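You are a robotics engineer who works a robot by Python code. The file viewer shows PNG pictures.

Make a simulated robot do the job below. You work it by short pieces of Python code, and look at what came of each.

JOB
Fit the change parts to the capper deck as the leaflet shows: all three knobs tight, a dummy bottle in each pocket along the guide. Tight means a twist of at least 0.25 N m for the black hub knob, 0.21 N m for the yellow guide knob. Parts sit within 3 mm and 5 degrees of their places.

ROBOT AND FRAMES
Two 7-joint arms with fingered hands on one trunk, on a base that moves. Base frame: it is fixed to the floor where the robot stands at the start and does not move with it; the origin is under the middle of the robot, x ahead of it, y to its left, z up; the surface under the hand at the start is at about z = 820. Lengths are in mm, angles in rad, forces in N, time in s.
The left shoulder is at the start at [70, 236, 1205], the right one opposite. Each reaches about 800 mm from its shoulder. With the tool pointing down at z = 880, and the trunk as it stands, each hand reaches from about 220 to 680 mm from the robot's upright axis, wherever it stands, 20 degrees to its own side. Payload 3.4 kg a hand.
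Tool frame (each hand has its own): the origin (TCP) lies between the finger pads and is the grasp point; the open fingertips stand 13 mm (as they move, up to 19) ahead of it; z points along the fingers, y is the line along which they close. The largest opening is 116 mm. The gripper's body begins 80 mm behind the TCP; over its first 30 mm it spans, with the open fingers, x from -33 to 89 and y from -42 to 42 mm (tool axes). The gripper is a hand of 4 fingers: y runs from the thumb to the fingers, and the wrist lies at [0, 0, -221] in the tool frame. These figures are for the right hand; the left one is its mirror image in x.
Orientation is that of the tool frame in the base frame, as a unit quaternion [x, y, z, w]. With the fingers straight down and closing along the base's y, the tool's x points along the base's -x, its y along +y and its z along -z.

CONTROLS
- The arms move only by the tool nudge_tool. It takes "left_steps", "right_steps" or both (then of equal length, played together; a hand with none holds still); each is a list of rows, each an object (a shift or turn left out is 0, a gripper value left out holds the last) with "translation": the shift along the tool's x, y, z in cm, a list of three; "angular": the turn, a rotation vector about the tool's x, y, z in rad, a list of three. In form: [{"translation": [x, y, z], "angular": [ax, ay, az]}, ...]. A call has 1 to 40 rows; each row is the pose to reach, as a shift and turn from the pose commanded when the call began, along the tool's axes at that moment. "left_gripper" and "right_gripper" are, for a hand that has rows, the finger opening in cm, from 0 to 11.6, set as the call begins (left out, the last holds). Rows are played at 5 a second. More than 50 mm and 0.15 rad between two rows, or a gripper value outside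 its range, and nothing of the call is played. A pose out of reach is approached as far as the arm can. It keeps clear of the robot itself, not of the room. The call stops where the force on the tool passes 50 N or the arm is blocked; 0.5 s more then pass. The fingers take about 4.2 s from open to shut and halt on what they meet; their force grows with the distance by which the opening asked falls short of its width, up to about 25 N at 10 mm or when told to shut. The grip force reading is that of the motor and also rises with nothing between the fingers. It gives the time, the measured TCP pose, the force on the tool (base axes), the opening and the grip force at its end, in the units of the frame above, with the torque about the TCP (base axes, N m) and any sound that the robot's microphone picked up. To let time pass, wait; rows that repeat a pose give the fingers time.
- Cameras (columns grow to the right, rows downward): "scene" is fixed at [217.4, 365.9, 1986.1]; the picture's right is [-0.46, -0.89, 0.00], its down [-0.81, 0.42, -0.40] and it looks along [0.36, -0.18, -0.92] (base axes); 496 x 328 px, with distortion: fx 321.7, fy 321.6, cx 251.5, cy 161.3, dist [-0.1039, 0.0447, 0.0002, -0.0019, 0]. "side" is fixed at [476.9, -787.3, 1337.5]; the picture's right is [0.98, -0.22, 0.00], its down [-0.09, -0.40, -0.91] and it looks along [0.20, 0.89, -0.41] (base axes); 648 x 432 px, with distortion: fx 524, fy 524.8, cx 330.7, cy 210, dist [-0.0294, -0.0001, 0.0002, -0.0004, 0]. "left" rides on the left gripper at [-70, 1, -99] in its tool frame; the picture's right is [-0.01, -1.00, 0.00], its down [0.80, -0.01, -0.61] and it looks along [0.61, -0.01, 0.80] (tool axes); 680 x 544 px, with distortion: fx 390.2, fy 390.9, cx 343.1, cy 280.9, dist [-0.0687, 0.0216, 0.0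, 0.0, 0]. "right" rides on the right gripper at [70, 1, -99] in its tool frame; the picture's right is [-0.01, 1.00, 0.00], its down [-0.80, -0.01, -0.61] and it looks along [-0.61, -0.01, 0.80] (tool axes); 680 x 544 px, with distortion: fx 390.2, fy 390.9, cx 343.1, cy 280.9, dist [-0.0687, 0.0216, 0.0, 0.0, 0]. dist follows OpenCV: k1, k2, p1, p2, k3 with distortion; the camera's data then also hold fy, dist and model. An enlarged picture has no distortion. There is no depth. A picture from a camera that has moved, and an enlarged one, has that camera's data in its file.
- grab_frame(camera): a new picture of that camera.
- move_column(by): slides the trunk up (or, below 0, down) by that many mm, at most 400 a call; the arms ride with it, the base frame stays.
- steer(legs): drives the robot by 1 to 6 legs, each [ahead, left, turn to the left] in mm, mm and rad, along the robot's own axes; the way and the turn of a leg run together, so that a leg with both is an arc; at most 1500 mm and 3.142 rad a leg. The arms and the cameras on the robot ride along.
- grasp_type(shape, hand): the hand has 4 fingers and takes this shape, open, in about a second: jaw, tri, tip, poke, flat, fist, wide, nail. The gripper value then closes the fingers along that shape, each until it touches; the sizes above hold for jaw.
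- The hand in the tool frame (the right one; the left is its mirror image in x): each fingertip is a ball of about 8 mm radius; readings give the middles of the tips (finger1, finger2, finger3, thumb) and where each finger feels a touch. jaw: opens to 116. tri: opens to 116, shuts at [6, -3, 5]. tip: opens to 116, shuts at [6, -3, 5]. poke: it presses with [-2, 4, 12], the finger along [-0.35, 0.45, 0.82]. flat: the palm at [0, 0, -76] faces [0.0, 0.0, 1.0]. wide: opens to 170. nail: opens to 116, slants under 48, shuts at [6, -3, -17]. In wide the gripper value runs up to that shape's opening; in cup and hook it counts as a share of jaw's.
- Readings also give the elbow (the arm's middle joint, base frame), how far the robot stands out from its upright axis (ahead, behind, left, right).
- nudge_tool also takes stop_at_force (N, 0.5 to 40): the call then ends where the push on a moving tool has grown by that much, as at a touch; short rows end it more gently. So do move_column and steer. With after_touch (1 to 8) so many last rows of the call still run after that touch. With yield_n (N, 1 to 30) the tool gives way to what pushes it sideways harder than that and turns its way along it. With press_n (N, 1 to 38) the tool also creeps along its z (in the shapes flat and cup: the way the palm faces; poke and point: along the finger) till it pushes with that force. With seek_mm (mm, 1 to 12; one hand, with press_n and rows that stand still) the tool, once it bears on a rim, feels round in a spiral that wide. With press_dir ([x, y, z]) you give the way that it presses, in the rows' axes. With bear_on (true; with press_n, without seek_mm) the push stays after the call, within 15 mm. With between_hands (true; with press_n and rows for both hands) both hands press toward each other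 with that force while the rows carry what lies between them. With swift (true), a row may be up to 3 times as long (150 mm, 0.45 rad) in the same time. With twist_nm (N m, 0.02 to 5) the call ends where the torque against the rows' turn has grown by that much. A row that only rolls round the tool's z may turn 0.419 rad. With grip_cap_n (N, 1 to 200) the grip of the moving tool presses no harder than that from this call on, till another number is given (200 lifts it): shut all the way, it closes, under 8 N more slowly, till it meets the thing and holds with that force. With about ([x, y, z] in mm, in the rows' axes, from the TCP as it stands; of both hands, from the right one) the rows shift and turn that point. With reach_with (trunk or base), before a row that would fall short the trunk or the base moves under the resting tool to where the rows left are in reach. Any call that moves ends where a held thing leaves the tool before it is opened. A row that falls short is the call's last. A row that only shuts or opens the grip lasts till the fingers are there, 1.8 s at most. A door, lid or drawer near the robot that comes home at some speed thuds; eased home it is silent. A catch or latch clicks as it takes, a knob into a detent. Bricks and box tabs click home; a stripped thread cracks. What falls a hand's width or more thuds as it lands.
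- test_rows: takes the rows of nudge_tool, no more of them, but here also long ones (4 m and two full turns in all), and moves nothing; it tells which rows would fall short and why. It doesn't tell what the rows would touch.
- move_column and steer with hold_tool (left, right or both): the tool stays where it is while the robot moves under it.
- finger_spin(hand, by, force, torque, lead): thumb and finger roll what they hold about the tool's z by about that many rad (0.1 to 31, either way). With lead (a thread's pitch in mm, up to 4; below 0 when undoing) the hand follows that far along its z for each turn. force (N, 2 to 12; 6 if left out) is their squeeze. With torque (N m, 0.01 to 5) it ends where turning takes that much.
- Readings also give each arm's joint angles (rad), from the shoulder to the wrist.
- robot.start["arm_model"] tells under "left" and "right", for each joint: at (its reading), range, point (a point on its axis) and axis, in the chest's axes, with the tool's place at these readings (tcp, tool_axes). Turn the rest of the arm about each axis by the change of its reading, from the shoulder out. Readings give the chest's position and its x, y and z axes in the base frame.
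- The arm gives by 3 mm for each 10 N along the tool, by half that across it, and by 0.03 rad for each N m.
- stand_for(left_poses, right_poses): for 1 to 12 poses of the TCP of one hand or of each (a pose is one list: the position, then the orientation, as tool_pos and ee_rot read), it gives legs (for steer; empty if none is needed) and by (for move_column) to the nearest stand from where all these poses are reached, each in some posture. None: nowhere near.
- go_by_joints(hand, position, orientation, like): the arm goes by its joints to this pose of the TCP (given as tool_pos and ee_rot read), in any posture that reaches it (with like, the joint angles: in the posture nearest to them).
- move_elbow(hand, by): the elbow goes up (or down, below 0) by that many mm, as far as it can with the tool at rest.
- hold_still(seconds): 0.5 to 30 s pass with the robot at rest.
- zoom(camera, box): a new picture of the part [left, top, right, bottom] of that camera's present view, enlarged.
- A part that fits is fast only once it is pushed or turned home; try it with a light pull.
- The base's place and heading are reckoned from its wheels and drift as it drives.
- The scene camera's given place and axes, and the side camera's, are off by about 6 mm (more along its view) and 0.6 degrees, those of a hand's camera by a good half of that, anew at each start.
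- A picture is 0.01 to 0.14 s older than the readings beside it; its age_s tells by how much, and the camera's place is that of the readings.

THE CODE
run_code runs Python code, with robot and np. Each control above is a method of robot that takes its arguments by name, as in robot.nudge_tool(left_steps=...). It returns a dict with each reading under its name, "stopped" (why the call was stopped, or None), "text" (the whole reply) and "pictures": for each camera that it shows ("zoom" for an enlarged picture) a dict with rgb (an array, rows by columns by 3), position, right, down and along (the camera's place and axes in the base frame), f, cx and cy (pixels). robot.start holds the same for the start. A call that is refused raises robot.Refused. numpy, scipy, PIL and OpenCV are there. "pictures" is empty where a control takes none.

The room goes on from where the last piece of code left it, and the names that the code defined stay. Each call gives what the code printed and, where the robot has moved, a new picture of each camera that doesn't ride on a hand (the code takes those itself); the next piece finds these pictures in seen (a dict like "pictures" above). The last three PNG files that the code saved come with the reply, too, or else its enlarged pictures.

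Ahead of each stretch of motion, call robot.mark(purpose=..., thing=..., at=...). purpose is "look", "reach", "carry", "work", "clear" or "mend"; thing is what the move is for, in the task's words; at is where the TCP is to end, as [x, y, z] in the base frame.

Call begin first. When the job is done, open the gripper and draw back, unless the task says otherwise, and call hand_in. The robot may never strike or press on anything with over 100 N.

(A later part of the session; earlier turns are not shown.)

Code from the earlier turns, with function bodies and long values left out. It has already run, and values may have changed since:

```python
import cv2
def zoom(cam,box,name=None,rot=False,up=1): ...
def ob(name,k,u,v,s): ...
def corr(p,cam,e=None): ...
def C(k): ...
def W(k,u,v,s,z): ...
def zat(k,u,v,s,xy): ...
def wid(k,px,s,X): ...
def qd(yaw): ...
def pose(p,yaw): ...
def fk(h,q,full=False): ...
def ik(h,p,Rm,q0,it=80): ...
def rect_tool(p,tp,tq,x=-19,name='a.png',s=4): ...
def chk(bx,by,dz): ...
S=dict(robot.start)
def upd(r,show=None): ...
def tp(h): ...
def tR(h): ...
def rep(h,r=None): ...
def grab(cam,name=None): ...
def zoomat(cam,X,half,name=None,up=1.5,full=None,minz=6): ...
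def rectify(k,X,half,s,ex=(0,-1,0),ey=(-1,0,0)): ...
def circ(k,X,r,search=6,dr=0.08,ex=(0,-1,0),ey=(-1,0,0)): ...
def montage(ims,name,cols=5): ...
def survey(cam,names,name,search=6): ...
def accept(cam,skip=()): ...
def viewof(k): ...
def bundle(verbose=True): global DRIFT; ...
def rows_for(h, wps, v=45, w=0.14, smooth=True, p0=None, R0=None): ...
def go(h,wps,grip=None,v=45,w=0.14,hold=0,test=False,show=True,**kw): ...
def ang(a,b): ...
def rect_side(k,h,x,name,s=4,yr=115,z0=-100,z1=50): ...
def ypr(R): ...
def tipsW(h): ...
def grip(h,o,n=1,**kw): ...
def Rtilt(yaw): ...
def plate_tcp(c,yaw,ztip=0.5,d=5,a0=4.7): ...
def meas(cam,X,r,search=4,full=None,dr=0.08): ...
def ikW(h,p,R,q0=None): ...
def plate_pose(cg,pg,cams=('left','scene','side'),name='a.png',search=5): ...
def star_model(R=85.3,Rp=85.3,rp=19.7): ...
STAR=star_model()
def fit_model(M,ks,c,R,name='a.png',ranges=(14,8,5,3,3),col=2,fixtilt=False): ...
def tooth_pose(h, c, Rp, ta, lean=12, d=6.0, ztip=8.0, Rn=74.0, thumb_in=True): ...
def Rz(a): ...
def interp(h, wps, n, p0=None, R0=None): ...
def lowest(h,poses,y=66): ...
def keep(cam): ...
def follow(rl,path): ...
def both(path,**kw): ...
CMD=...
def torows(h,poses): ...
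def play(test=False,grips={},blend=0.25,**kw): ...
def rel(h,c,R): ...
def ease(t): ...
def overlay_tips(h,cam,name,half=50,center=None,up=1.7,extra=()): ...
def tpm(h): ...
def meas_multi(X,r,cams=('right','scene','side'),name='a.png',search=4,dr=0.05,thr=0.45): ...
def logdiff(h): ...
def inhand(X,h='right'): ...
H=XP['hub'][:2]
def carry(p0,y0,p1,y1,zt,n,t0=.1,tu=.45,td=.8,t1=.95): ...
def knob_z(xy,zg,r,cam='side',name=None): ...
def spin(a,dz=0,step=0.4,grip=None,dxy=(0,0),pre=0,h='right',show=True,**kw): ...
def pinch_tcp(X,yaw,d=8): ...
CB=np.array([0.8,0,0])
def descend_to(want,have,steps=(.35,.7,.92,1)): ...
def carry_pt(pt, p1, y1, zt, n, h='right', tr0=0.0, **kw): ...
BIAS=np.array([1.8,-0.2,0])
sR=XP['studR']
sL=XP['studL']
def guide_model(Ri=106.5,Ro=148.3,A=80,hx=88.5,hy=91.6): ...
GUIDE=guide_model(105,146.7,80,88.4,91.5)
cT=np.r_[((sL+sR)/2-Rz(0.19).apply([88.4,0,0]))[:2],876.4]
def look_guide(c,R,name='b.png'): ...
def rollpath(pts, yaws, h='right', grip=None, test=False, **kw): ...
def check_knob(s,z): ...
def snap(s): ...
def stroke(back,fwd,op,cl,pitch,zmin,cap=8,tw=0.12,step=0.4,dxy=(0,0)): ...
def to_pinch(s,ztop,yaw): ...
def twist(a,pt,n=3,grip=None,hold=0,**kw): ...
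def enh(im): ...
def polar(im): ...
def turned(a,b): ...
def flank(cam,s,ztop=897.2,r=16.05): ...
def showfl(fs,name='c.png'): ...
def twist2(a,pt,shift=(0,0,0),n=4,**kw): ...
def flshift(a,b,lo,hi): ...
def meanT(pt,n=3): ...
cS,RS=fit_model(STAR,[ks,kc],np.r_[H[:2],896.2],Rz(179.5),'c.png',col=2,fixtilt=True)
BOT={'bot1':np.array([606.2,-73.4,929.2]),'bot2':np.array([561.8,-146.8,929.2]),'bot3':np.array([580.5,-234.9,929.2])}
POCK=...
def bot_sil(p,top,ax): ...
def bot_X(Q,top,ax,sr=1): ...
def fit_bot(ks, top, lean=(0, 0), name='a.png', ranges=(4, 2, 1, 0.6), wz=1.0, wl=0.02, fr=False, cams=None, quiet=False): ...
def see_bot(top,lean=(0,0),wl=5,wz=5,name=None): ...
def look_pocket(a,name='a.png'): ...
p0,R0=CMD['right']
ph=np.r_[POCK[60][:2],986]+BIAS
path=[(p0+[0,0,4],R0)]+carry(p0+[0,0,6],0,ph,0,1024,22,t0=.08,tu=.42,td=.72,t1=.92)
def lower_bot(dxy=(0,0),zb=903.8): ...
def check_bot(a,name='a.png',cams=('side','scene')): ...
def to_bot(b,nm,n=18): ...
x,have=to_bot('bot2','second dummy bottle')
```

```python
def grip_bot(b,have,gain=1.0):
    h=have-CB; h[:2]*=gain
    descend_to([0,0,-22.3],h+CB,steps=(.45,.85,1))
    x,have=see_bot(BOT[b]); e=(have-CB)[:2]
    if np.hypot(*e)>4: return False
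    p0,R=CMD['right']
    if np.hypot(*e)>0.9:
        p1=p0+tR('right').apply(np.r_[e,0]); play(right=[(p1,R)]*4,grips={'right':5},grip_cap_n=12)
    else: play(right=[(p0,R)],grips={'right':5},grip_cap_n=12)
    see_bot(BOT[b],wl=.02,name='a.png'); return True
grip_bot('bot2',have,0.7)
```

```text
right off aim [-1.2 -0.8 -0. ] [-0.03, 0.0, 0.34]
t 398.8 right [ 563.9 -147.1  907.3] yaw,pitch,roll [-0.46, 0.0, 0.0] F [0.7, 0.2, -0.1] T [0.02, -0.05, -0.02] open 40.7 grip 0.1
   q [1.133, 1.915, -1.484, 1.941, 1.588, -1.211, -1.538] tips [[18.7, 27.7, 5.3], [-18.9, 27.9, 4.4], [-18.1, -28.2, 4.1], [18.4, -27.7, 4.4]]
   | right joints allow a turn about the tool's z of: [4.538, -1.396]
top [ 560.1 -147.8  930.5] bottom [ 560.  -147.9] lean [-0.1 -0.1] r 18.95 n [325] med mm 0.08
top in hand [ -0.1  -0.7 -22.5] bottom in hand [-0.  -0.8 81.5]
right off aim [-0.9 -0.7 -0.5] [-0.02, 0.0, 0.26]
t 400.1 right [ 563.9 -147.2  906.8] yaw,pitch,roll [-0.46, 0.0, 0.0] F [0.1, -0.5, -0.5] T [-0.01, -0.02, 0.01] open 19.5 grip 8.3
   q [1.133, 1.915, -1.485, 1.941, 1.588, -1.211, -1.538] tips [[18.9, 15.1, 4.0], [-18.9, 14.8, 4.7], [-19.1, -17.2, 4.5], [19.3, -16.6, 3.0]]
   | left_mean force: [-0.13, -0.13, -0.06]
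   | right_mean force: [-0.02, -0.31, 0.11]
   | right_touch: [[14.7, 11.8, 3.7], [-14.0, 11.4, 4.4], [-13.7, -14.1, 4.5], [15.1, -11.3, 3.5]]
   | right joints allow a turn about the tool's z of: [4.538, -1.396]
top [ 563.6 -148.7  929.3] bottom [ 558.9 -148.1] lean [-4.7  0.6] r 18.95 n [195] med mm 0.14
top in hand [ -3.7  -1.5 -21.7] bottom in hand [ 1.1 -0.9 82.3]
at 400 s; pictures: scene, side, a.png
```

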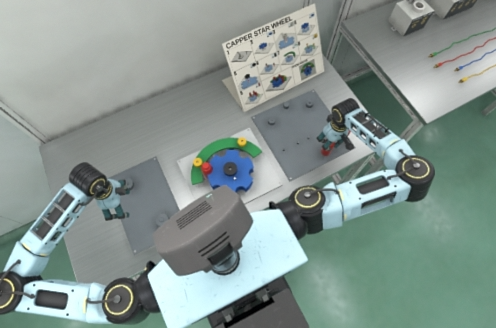

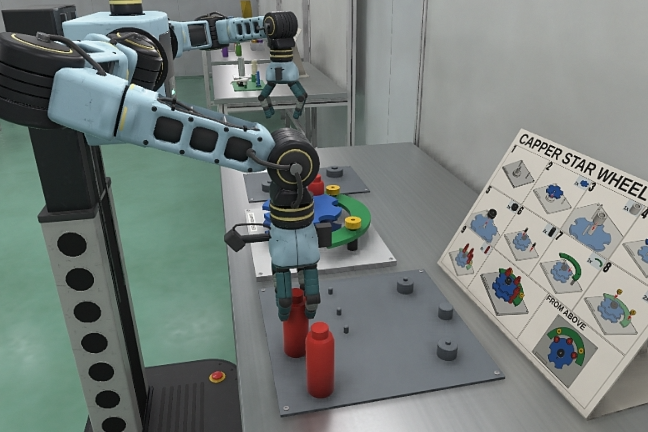

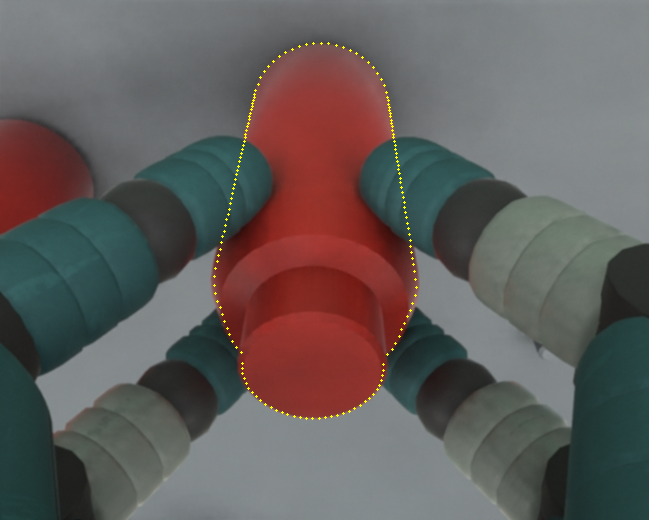

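```python
k=zoomat('side',BOT['bot2']-[0,0,50],70); x=fit_bot([k],BOT['bot2'],name=None,wl=.02,wz=.02)
p0,R0=CMD['right']; ph=np.r_[POCK[0][:2],986]+BIAS
path=[(p0+[0,0,4],R0)]+carry(p0+[0,0,6],0,ph,0,1016,22,t0=.08,tu=.42,td=.74,t1=.92)
if play(right=path,test=True):
    robot.mark(purpose='carry',thing='second dummy bottle',at=[*ph[:2],914.5])
    play(right=path)
    xs,xh,xb,pk=look_pocket(0)
```

```text
top [ 562.8 -147.6  929.8] bottom [ 560.7 -146.1] lean [-2.1  1.5] r 18.95 n [179] med mm 0.07
every row is in reach
right off aim [-0.6  1.2  0.8] [0.11, 0.0, -0.11]
t 406.2 right [720.8 231.4 986.8] yaw,pitch,roll [0.11, 0.0, 0.11] F [-0.7, 0.0, -1.0] T [0.0, -0.03, 0.0] open 18.9 grip 12.2
   q [1.319, 0.733, -1.264, 1.862, 1.426, -1.752, -0.49] tips [[18.9, 15.1, 4.0], [-18.9, 14.8, 4.7], [-19.2, -15.9, 3.8], [18.6, -14.6, 4.4]]
   | right_touch: [[13.1, 12.3, 4.7], [-14.0, 12.1, 4.0], [-13.8, -12.9, 3.7], [15.0, -12.2, 3.7]]
   | right joints allow a turn about the tool's z of: [3.491, -2.443]
side : top [ 718.9  227.5 1010.4] bottom [718.9 229.1] lean [-0.   1.6] r 18.95 n [200] med mm 0.09
hand : top [ 717.6  230.2 1011.8] bottom [717.4 230.4] lean [-0.2  0.2] r 18.95 n [185] med mm 0.10
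both : top [ 719.6  230.  1009.9] bottom [719.  229.8] lean [-0.6 -0.2] r 18.95 n [197, 138] med mm 0.13
centre [632.7 232.5 897.1] tilt 0.0 toward 164 angle 178.7 n [104] med px 0.30
pocket by hand cam [718.1 230.6 897.1] fixed [719.6 230.4 896.2]
at 406 s; pictures: scene, side, a.png, b.png
```

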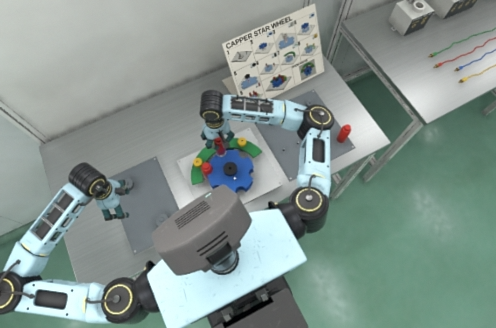

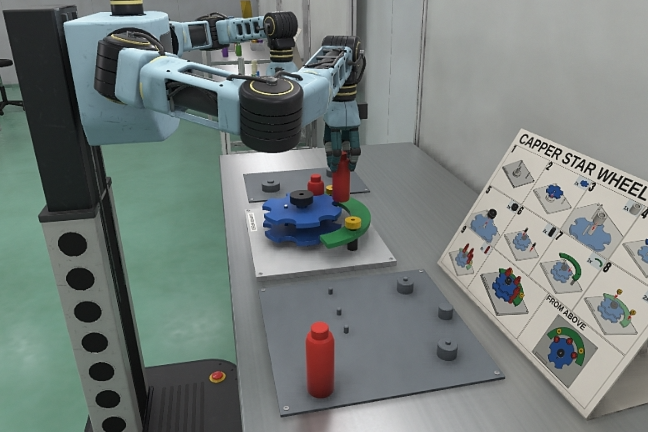

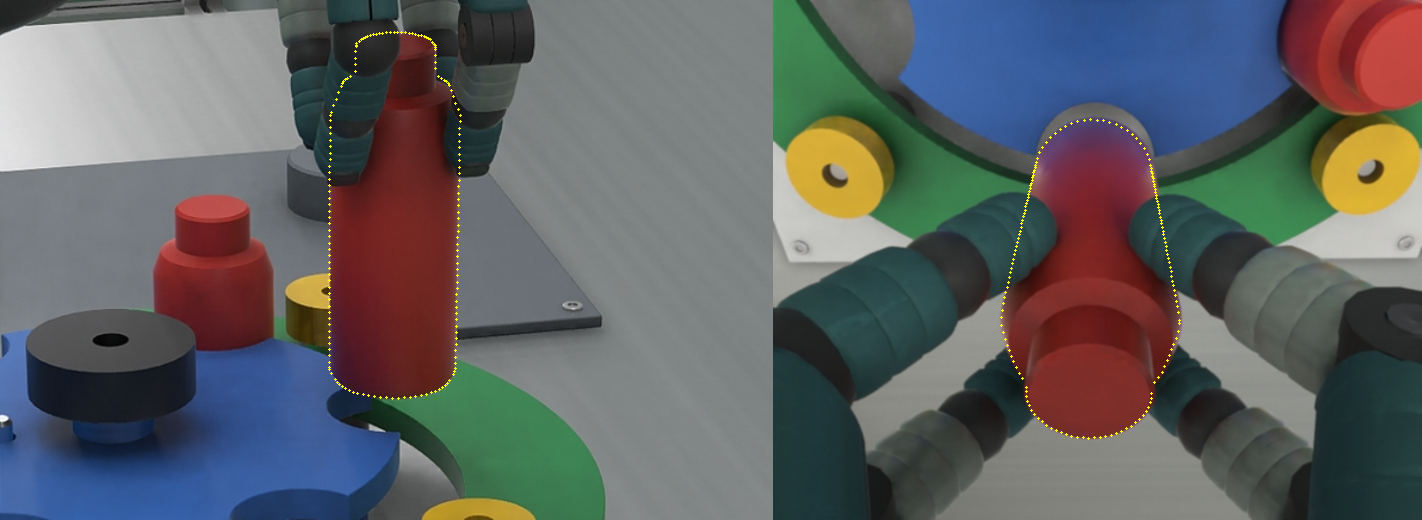

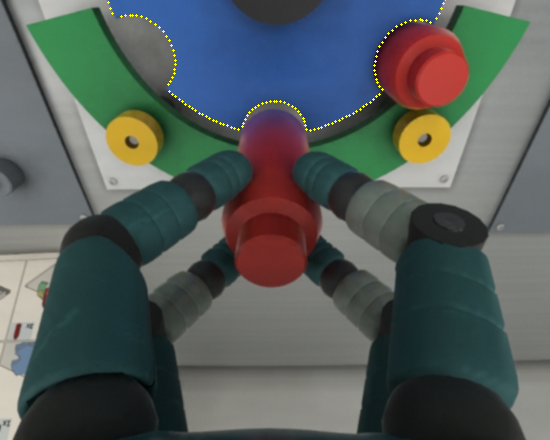

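```python
r=lower_bot((0.4,0.2),905.9)
check_bot(0,cams=('side','right')); grab('right','b.png');
```

```text
STOPPED: stopped in row 20 (right hand): the force on the tool changed by as much as was asked; the commanded pose now lies on the row's line, as far along as the tool got
right off aim [-1.2  0.3  5.6] [0.09, -0.11, -0.09]
t 410.8 right [720.4 231.  913.1] yaw,pitch,roll [0.11, -0.11, 0.11] F [-0.1, 0.4, 0.3] T [0.01, 0.0, 0.02] open 19.7 grip 12.6
   q [1.208, 0.737, -1.354, 1.833, 1.302, -1.607, -0.513] tips [[18.9, 15.1, 4.0], [-18.9, 14.8, 4.7], [-19.6, -16.0, 3.1], [18.4, -15.5, 2.6]]
   | right_touch: [[14.0, 12.3, 4.2], [-13.7, 11.8, 3.9], [-13.9, -12.8, 2.8], [14.9, -11.6, 2.7]]
   | right joints allow a turn about the tool's z of: [3.665, -2.443]
   | stopped in row 20 (right hand): the force on the tool changed by as much as was asked; the commanded pose now lies on the row's line, as far along as the tool got
top [719.2 229.6 936.6] bottom [719.  229.4] lean [-0.2 -0.2] r 18.95 n [69, 99] med mm 0.30
at 411 s; pictures: scene, side, a.png, b.png
```

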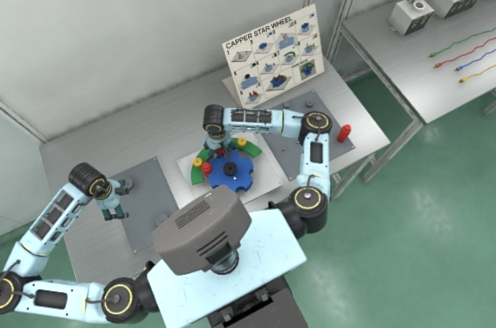

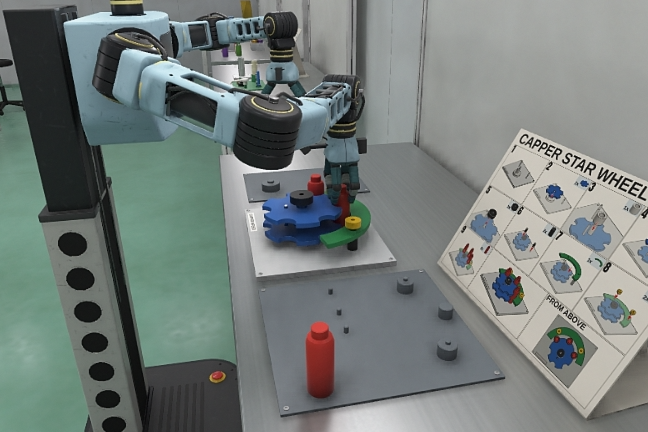

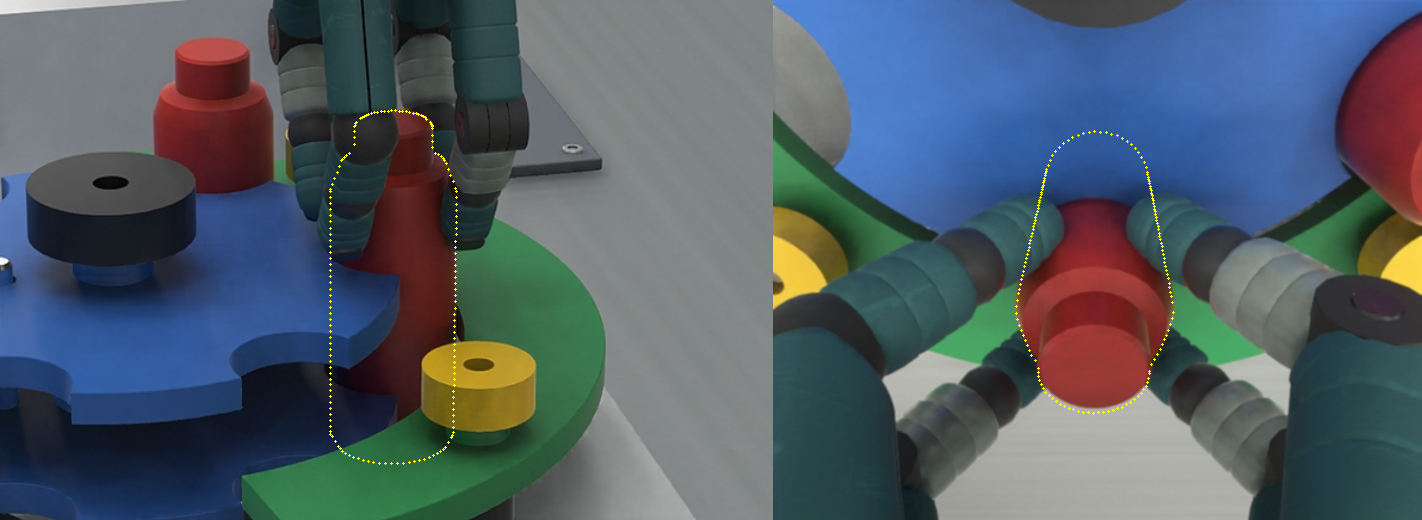

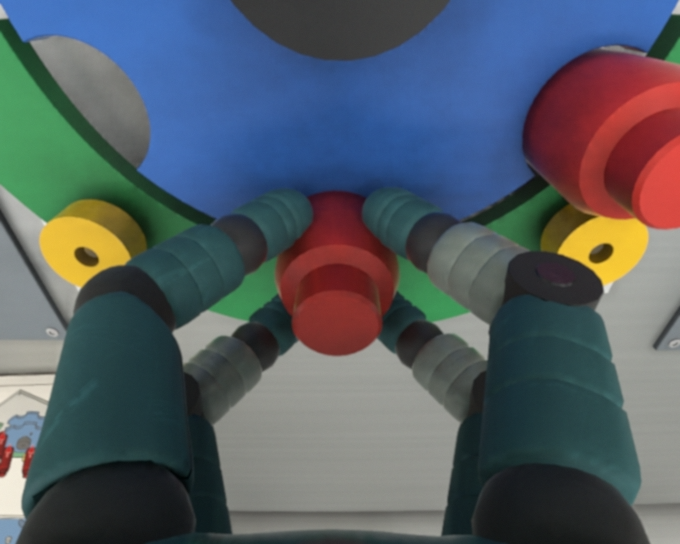

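```python
x,have=to_bot('bot3','third dummy bottle',n=21)
check_bot(0);
```

```text
37.698828382424466
every row is in reach
right off aim [0.1 0.6 0.6] [0.0, 0.0, 0.11]
t 412.7 right [720.5 231.6 953.7] yaw,pitch,roll [-0.0, -0.11, 0.11] F [-0.4, 0.8, 1.0] T [0.0, 0.01, 0.04] open 41.8 grip 0.1
   q [1.264, 0.735, -1.304, 1.855, 1.367, -1.688, -0.499] tips [[19.0, 28.4, 4.2], [-18.9, 27.4, 3.4], [-19.4, -28.5, 4.2], [18.2, -27.9, 4.3]]
   | right joints allow a turn about the tool's z of: [3.491, -2.443]
right off aim [-1.2  0.1 -1.3] [0.0, 0.0, -0.11]
t 418.2 right [ 581.1 -235.   926.2] yaw,pitch,roll [0.11, 0.0, 0.0] F [0.2, 0.4, 0.1] T [0.0, 0.0, -0.01] open 41.8 grip 0.1
   q [1.079, 1.812, -1.368, 1.552, 1.693, -1.295, -1.841] tips [[19.0, 28.4, 4.2], [-18.9, 27.4, 3.4], [-19.4, -28.5, 4.2], [18.2, -27.9, 4.3]]
   | right joints allow a turn about the tool's z of: [4.712, -1.047]
top [ 579.9 -234.1  930.1] bottom [ 579.7 -234.1] lean [-0.1  0. ] r 18.95 n [318] med mm 0.06
top in hand [-1.8  1.4 -3.6] bottom in hand [ -1.6   1.4 100.4]
top [719.4 229.3 936.7] bottom [718.9 229.2] lean [-0.5 -0.1] r 18.95 n [106, 143] med mm 0.15
at 418 s; pictures: scene, side, b.png, a.png
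```

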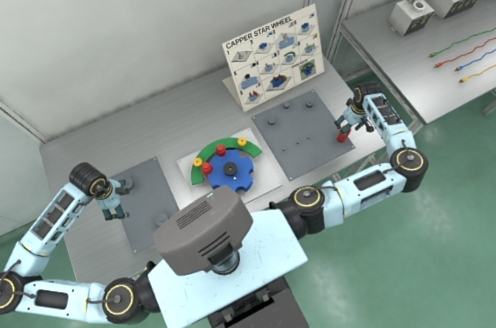

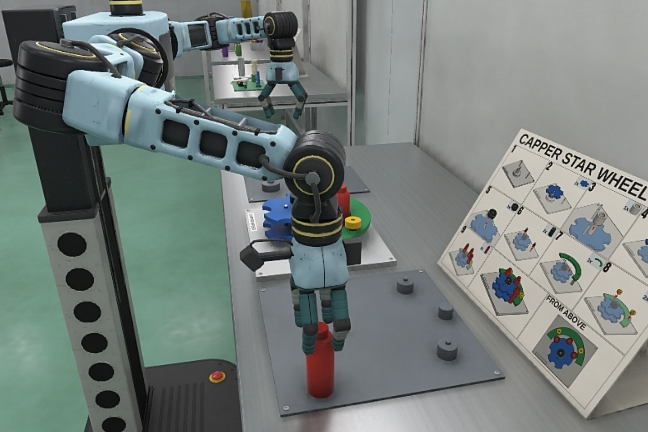

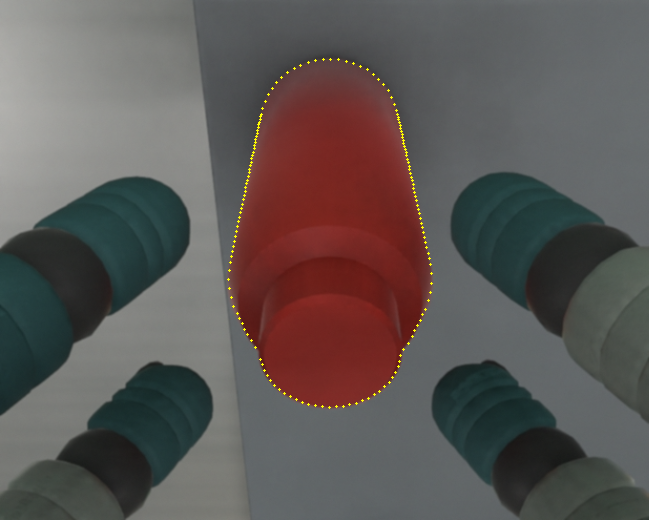

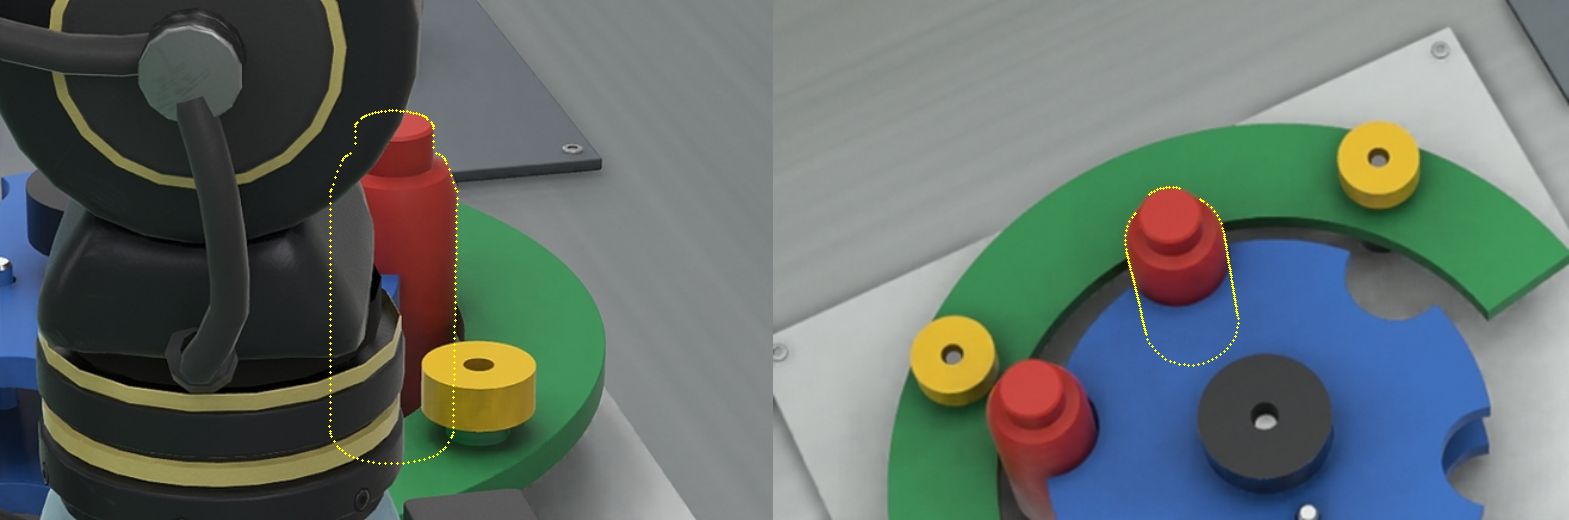

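```python
ok=grip_bot('bot3',have-[0,0,1.0],1.0)
nt=sum(t is not None for t in (S.get('right_touch') or [])); print(ok,nt)
if ok and nt==4 and 16<S['right_opening']<25:
    p0,R0=CMD['right']; ph=np.r_[POCK[-60][:2],986]+BIAS
    path=[(p0+[0,0,4],R0)]+carry(p0+[0,0,6],0,ph,0,1004,22,t0=.06,tu=.5,td=.76,t1=.9)
    if play(right=path,test=True):
        robot.mark(purpose='carry',thing='third dummy bottle',at=[*ph[:2],914.5])
        play(right=path)
        xs,xh,xb,pk=look_pocket(-60)
```

```text
right off aim [-1.7  0.  -0.8] [0.0, 0.0, -0.09]
t 419.2 right [ 582.1 -233.7  908.7] yaw,pitch,roll [0.11, 0.0, 0.0] F [0.0, -0.3, 1.0] T [-0.04, -0.03, -0.03] open 41.8 grip 0.1
   q [1.058, 1.791, -1.398, 1.541, 1.693, -1.246, -1.834] tips [[19.0, 28.4, 4.2], [-18.9, 27.4, 3.4], [-19.4, -28.5, 4.2], [18.2, -27.9, 4.3]]
   | right joints allow a turn about the tool's z of: [4.712, -1.047]
top [ 580.4 -234.6  930.4] bottom [ 580.3 -234.6] lean [-0.1 -0. ] r 18.95 n [324] med mm 0.06
top in hand [  0.2  -1.  -20.9] bottom in hand [ 0.3 -1.1 83.1]
right off aim [ 0.2 -0.6 -0.7] [0.0, 0.0, -0.06]
t 420.4 right [ 583.3 -235.3  908.6] yaw,pitch,roll [0.11, 0.0, 0.0] F [-0.9, 0.0, -0.1] T [0.03, 0.01, -0.02] open 22.2 grip 8.5
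   q [1.058, 1.785, -1.396, 1.534, 1.693, -1.246, -1.838] tips [[19.0, 15.2, 3.8], [-18.5, 15.6, 3.2], [-19.3, -17.8, 3.4], [19.4, -16.6, 2.9]]
   | left_mean force: [0.27, -0.18, -0.12]
   | right_mean force: [0.2, 0.3, -0.18]
   | right_touch: [[14.2, 12.7, 4.1], [-13.8, 12.0, 2.7], [-14.0, -13.2, 3.7], [14.3, -12.3, 3.4]]
   | right joints allow a turn about the tool's z of: [4.712, -1.047]
top [ 583.2 -236.5  929.3] bottom [ 580.3 -235.3] lean [-2.9  1.2] r 18.95 n [222] med mm 0.13
top in hand [ -2.3  -1.1 -20.9] bottom in hand [ 0.6  0.1 83.1]
True 4
every row is in reach
right off aim [ 0.9  0.1 -0.4] [0.0, 0.11, 0.34]
t 426.5 right [678.4 157.  985.6] yaw,pitch,roll [-0.34, 0.11, 0.0] F [-0.2, 0.1, -0.9] T [0.0, 0.02, -0.01] open 21.3 grip 12.3
   q [1.25, 1.044, -1.199, 2.087, 1.475, -1.73, -0.56] tips [[19.0, 14.7, 3.6], [-18.5, 15.6, 3.2], [-18.7, -16.4, 3.4], [18.9, -14.7, 3.0]]
   | right_touch: [[13.4, 10.8, 2.9], [-14.3, 12.4, 3.2], [-14.2, -12.5, 2.8], [14.7, -12.9, 3.4]]
   | right joints allow a turn about the tool's z of: [3.491, -2.443]
side : top [ 677.2  152.9 1010. ] bottom [677.3 155.6] lean [0.1 2.7] r 18.95 n [170] med mm 0.09
hand : top [ 676.2  155.8 1010.3] bottom [676.1 156.1] lean [-0.1  0.4] r 18.95 n [195] med mm 0.06
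both : top [ 677.2  155.8 1009.5] bottom [677.4 155.8] lean [ 0.2 -0. ] r 18.95 n [173, 182] med mm 0.14
centre [633.1 230.7 896.4] tilt 0.0 toward 166 angle 178.7 n [79] med px 0.25
pocket by hand cam [674.1 155.8 896.4] fixed [675.7 157.1 896.2]
at 427 s; pictures: scene, side, a.png, b.png
```

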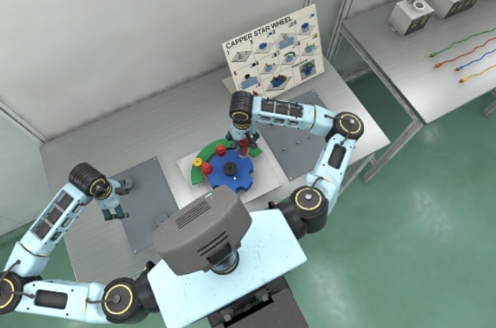

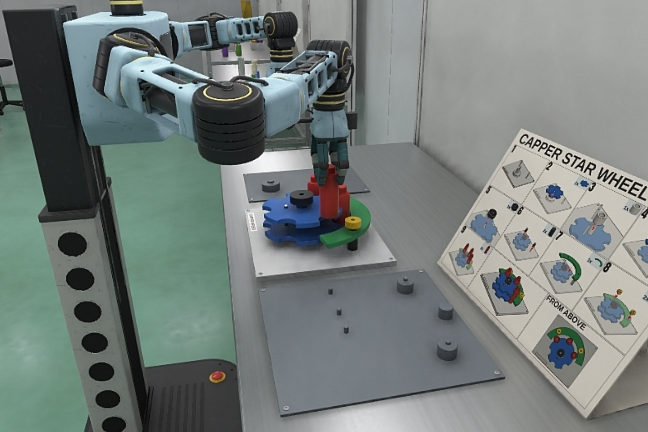

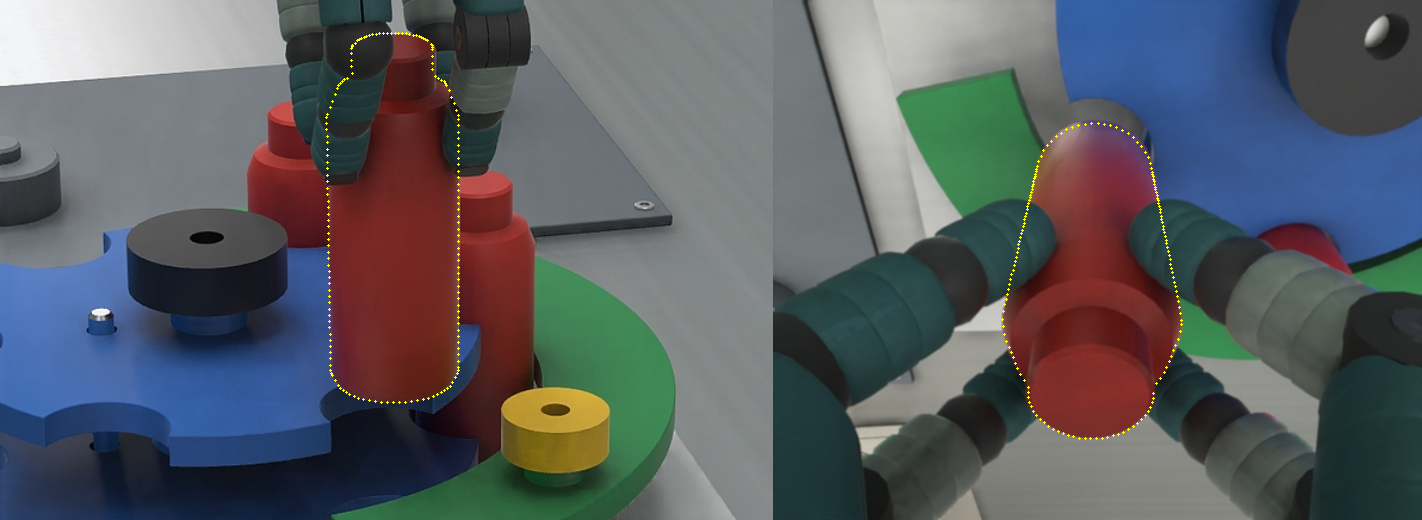

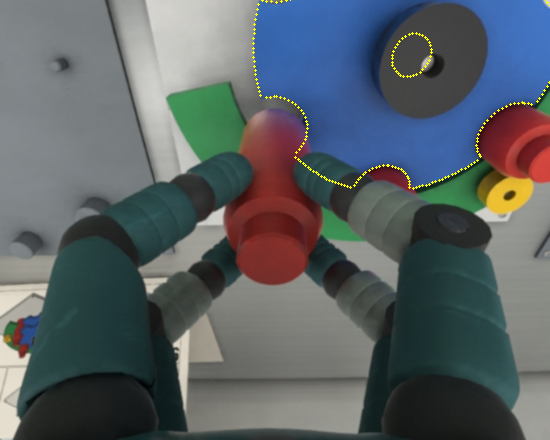

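```python
r=lower_bot((-1.8,-0.2),905.3)
check_bot(-60,cams=('side','right')); grab('right','b.png');
```

```text
STOPPED: stopped in row 19 (right hand): the force on the tool changed by as much as was asked; the commanded pose now lies on the row's line, as far along as the tool got
right off aim [2.1 0.2 7.1] [0.0, 0.09, 0.26]
t 430.8 right [678.  156.9 914.9] yaw,pitch,roll [-0.34, 0.11, 0.0] F [-2.3, 0.8, 0.1] T [0.03, 0.0, 0.0] open 21.1 grip 11.9
   q [1.112, 1.045, -1.278, 2.063, 1.323, -1.581, -0.585] tips [[19.0, 14.7, 3.6], [-18.5, 15.6, 3.2], [-18.7, -16.4, 3.4], [18.9, -14.7, 3.0]]
   | right_touch: [[13.7, 11.9, 4.3], [-13.9, 13.2, 2.9], [-14.3, -13.5, 3.5], [13.7, -12.8, 3.0]]
   | right joints allow a turn about the tool's z of: [3.665, -2.443]
   | stopped in row 19 (right hand): the force on the tool changed by as much as was asked; the commanded pose now lies on the row's line, as far along as the tool got
top [676.3 154.7 937.7] bottom [675.3 155.9] lean [-0.9  1.2] r 18.95 n [144, 130] med mm 0.15
at 431 s; pictures: scene, side, a.png, b.png
```

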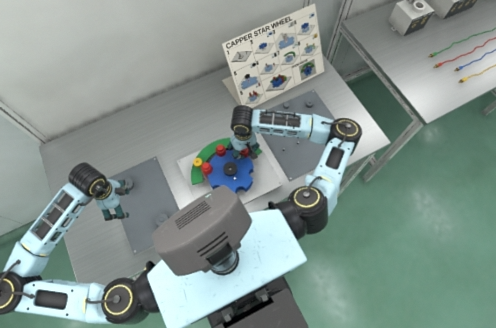

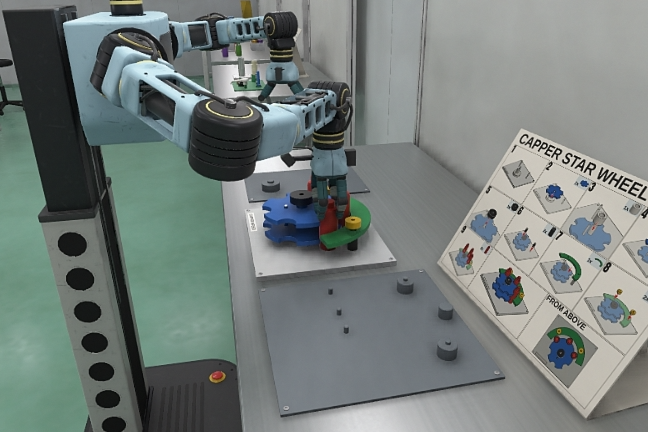

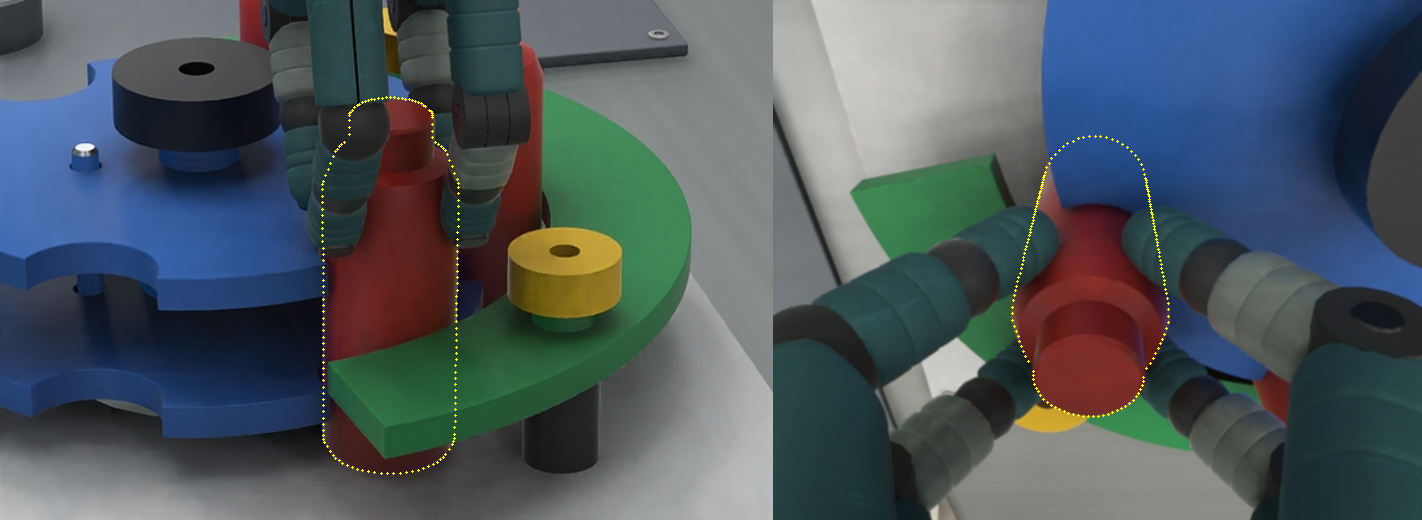

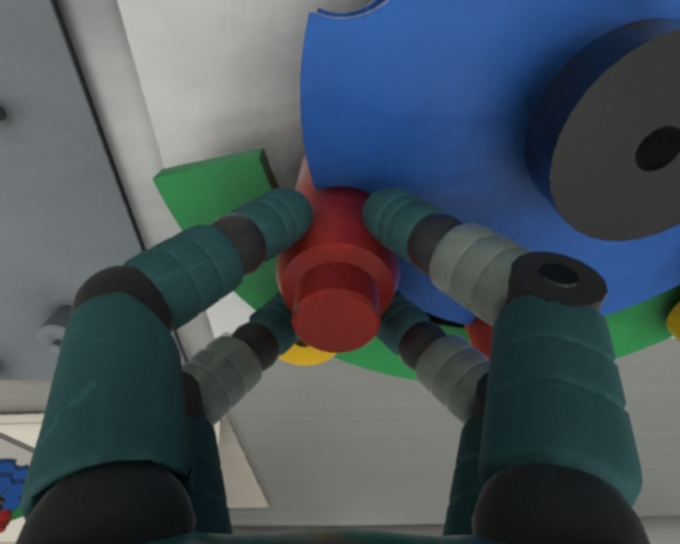

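```python
p0,R0=CMD['right']; pe=np.array([610,0,1060.])
path=[(p0,R0),(p0+[0,0,10],R0),(p0+[0,0,26],R0),(p0+[0,0,44],R0)]+carry(p0+[0,0,48],0,pe,0,1060,9,t0=.0,tu=.9,td=.95,t1=1.0)
if play(right=path,test=True):
    robot.mark(purpose='clear',thing='third dummy bottle',at=pe.tolist())
    play(right=path,grips={'right':38})
for a in (60,0,-60):
    print(a,POCK[a][:2],end=' '); x=check_bot(a,name=None); d=x[:2]+x[3:5]/2-H[:2]; print('   R %.1f az %.1f'%(np.hypot(*d),np.degrees(np.arctan2(d[1],d[0]))))
ks=zoomat('side',np.r_[H[:2],885]+[30,0,0],95,'a.png'); kc=zoomat('scene',np.r_[H[:2],890]+[30,0,0],140,'b.png',up=2)
fit_model(STAR,[ks,kc],cS,RS,None,col=2); fit_model(GUIDE,[ks,kc],cT,Rz(0),None,col=1)
zoom('side',[432,115,648,425],'c.png',up=2);
```

```text
every row is in reach
right off aim [-0.1 -1.6 -1.5] [-0.11, -0.11, -0.11]
t 434.6 right [ 609.9   -1.6 1058.5] yaw,pitch,roll [0.11, -0.11, -0.11] F [-0.5, 0.3, -0.1] T [0.0, 0.0, 0.02] open 38.6 grip 0.1
   q [1.251, 1.662, -0.998, 2.187, 1.744, -1.759, -1.026] tips [[18.6, 27.5, 4.8], [-18.5, 27.6, 5.2], [-19.6, -27.9, 4.4], [18.3, -26.5, 5.2]]
   | right joints allow a turn about the tool's z of: [4.014, -1.92]
60 [678.1 305. ] top [678.7 305.1 936.6] bottom [679.3 304.8] lean [ 0.6 -0.3] r 18.95 n [109, 162] med mm 0.15
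   R 86.0 az 58.4
0 [719.6 230.4] top [719.4 229.3 936.8] bottom [718.9 229.2] lean [-0.5 -0.1] r 18.95 n [144, 143] med mm 0.15
   R 85.2 az -1.7
-60 [675.7 157.1] top [676.6 156.8 936.7] bottom [677.1 157.5] lean [0.5 0.6] r 18.95 n [216, 141] med mm 0.11
   R 86.0 az -60.1
centre [634.5 231.5 896.1] tilt 0.1 toward 111 angle 178.9 n [164, 210] med px 0.26
centre [634.1 232.1 876.4] tilt 0.2 toward -77 angle -0.0 n [105, 161] med px 0.22
at 435 s; pictures: scene, side, a.png, b.png, c.png
```

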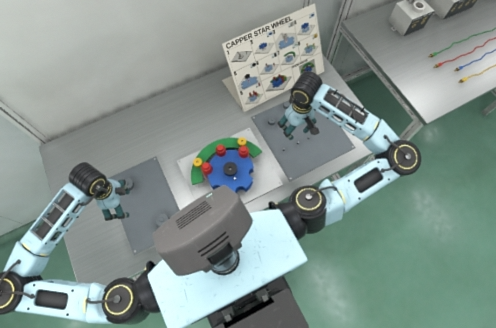

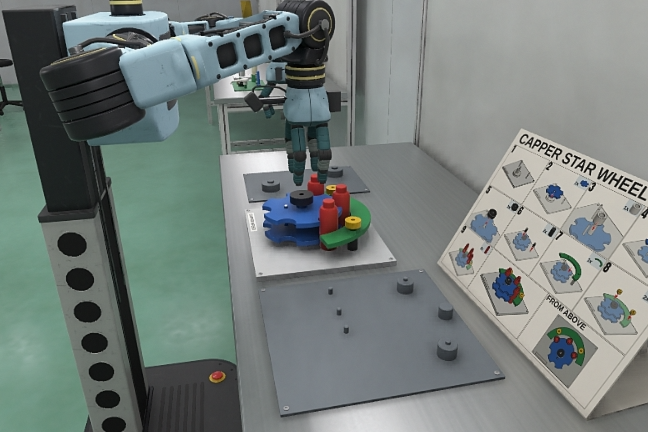

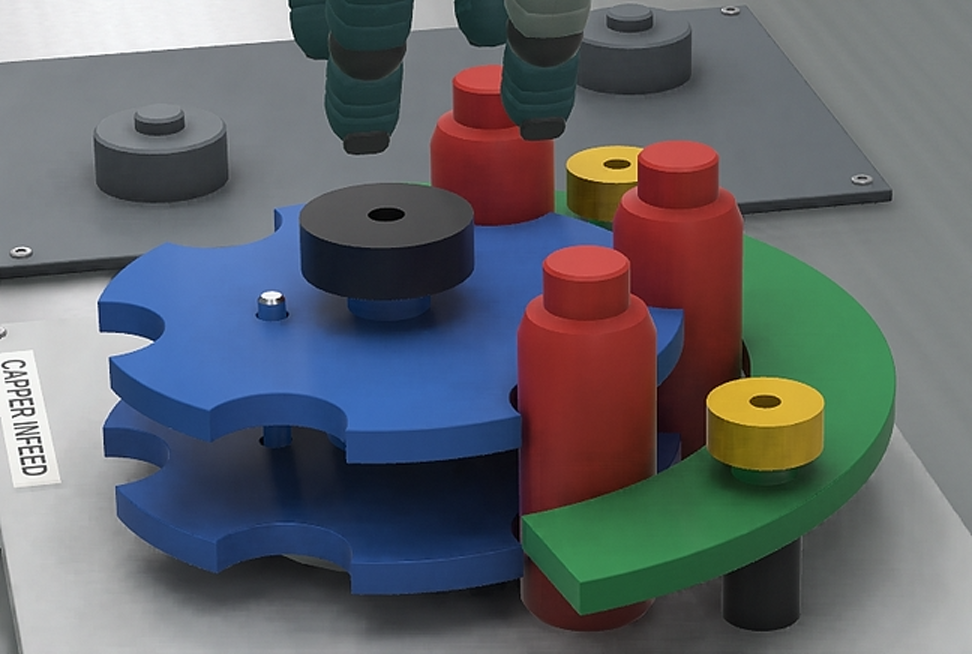

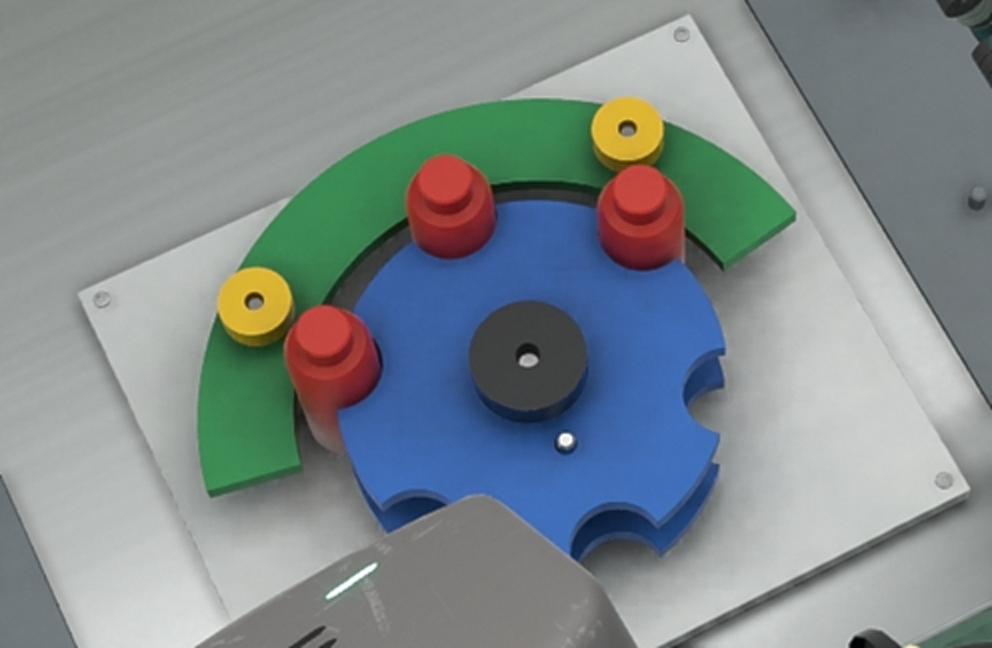

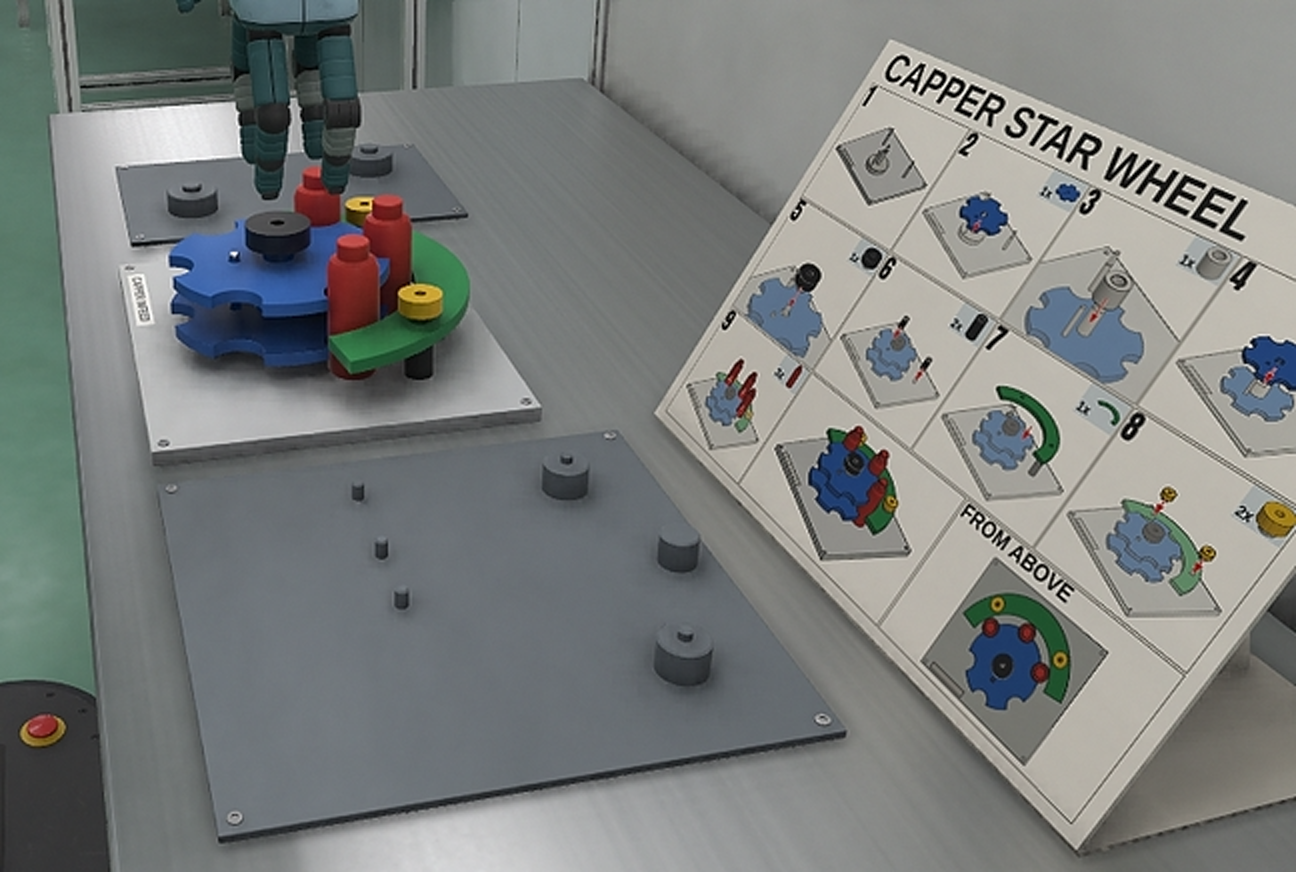

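```python
out=[];res={}
for nm,X,r in (('hub',np.r_[H[:2],924.2],24),('kL',np.r_[sL[:2],897.2],16.05),('kR',np.r_[sR[:2],897.2],16.05),('b60',[678.7,305.1,935.9],11.5),('b0',[719.4,229.3,935.9],11.5),('b-60',[676.6,156.8,935.9],11.5)):
    print(nm); m=meas_multi(np.array(X,float),r,cams=('scene','side'),name=None,dr=0.1 if nm=='hub' else 0.04,search=3); res[nm]=np.array(m['scene'][0]); out.append(cv2.resize(m['scene'][3],(300,300)))
montage(out,'a.png')
d=res['kL'][:2]-res['kR'][:2]; a1=np.degrees(np.arctan2(-d[0],d[1])); mid=(res['kL'][:2]+res['kR'][:2])/2-res['hub'][:2]; a2=np.degrees(np.arctan2(mid[1],mid[0])); print('deck angle',a1,a2)
for a in (60,0,-60):
    v=res['b%d'%a][:2]-res['hub'][:2]; nom=85.3*np.array([np.cos(np.radians(a+a1)),np.sin(np.radians(a+a1))]); print(a,'R %.1f az %.2f'%(np.hypot(*v),np.degrees(np.arctan2(v[1],v[0]))),'off',np.round(v-nom,1),round(np.linalg.norm(v-nom),1))
```

```text
hub
scene [633.9 231.8 924.2] 25.0 0.77
side [634.2 232.  924.2] 25.02 1.07
fixed (array([634. , 231.8, 924.2]), [0.1, 0.1])
kL
scene [722.4 323.5 897.2] 16.17 1.06
side [722.4 324.1 897.2] 16.22 0.74
fixed (array([722.3, 323.5, 897.4]), [0.0, 0.0])
kR
scene [722.8 140.6 897.2] 16.08 1.0
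side [722.9 141.  897.2] 16.07 1.45
fixed (array([722.7, 140.6, 897.3]), [0.0, 0.0])
b60
scene [679.3 305.  935.9] 11.04 0.54
side [678.6 304.5 935.9] 11.77 0.33
b0
scene [719.1 229.5 935.9] 11.96 0.52
side [719.3 228.5 935.9] 11.96 0.64
fixed (array([719.4, 229.4, 935.5]), [0.1, 0.1])
b-60
scene [677.1 156.7 935.9] 11.04 0.56
side [676.4 156.3 935.9] 11.96 0.76
fixed (array([676.8, 156.7, 935.8]), [0.3, 0.3])
deck angle 0.11971935887610259 0.15275220151284924
60 R 86.1 az 58.21 off [ 2.9 -0.7] 3.0
0 R 85.3 az -1.56 off [-0.1 -2.5] 2.5
-60 R 86.7 az -60.12 off [ 0.4 -1.4] 1.4
at 435 s; pictures: a.png
```

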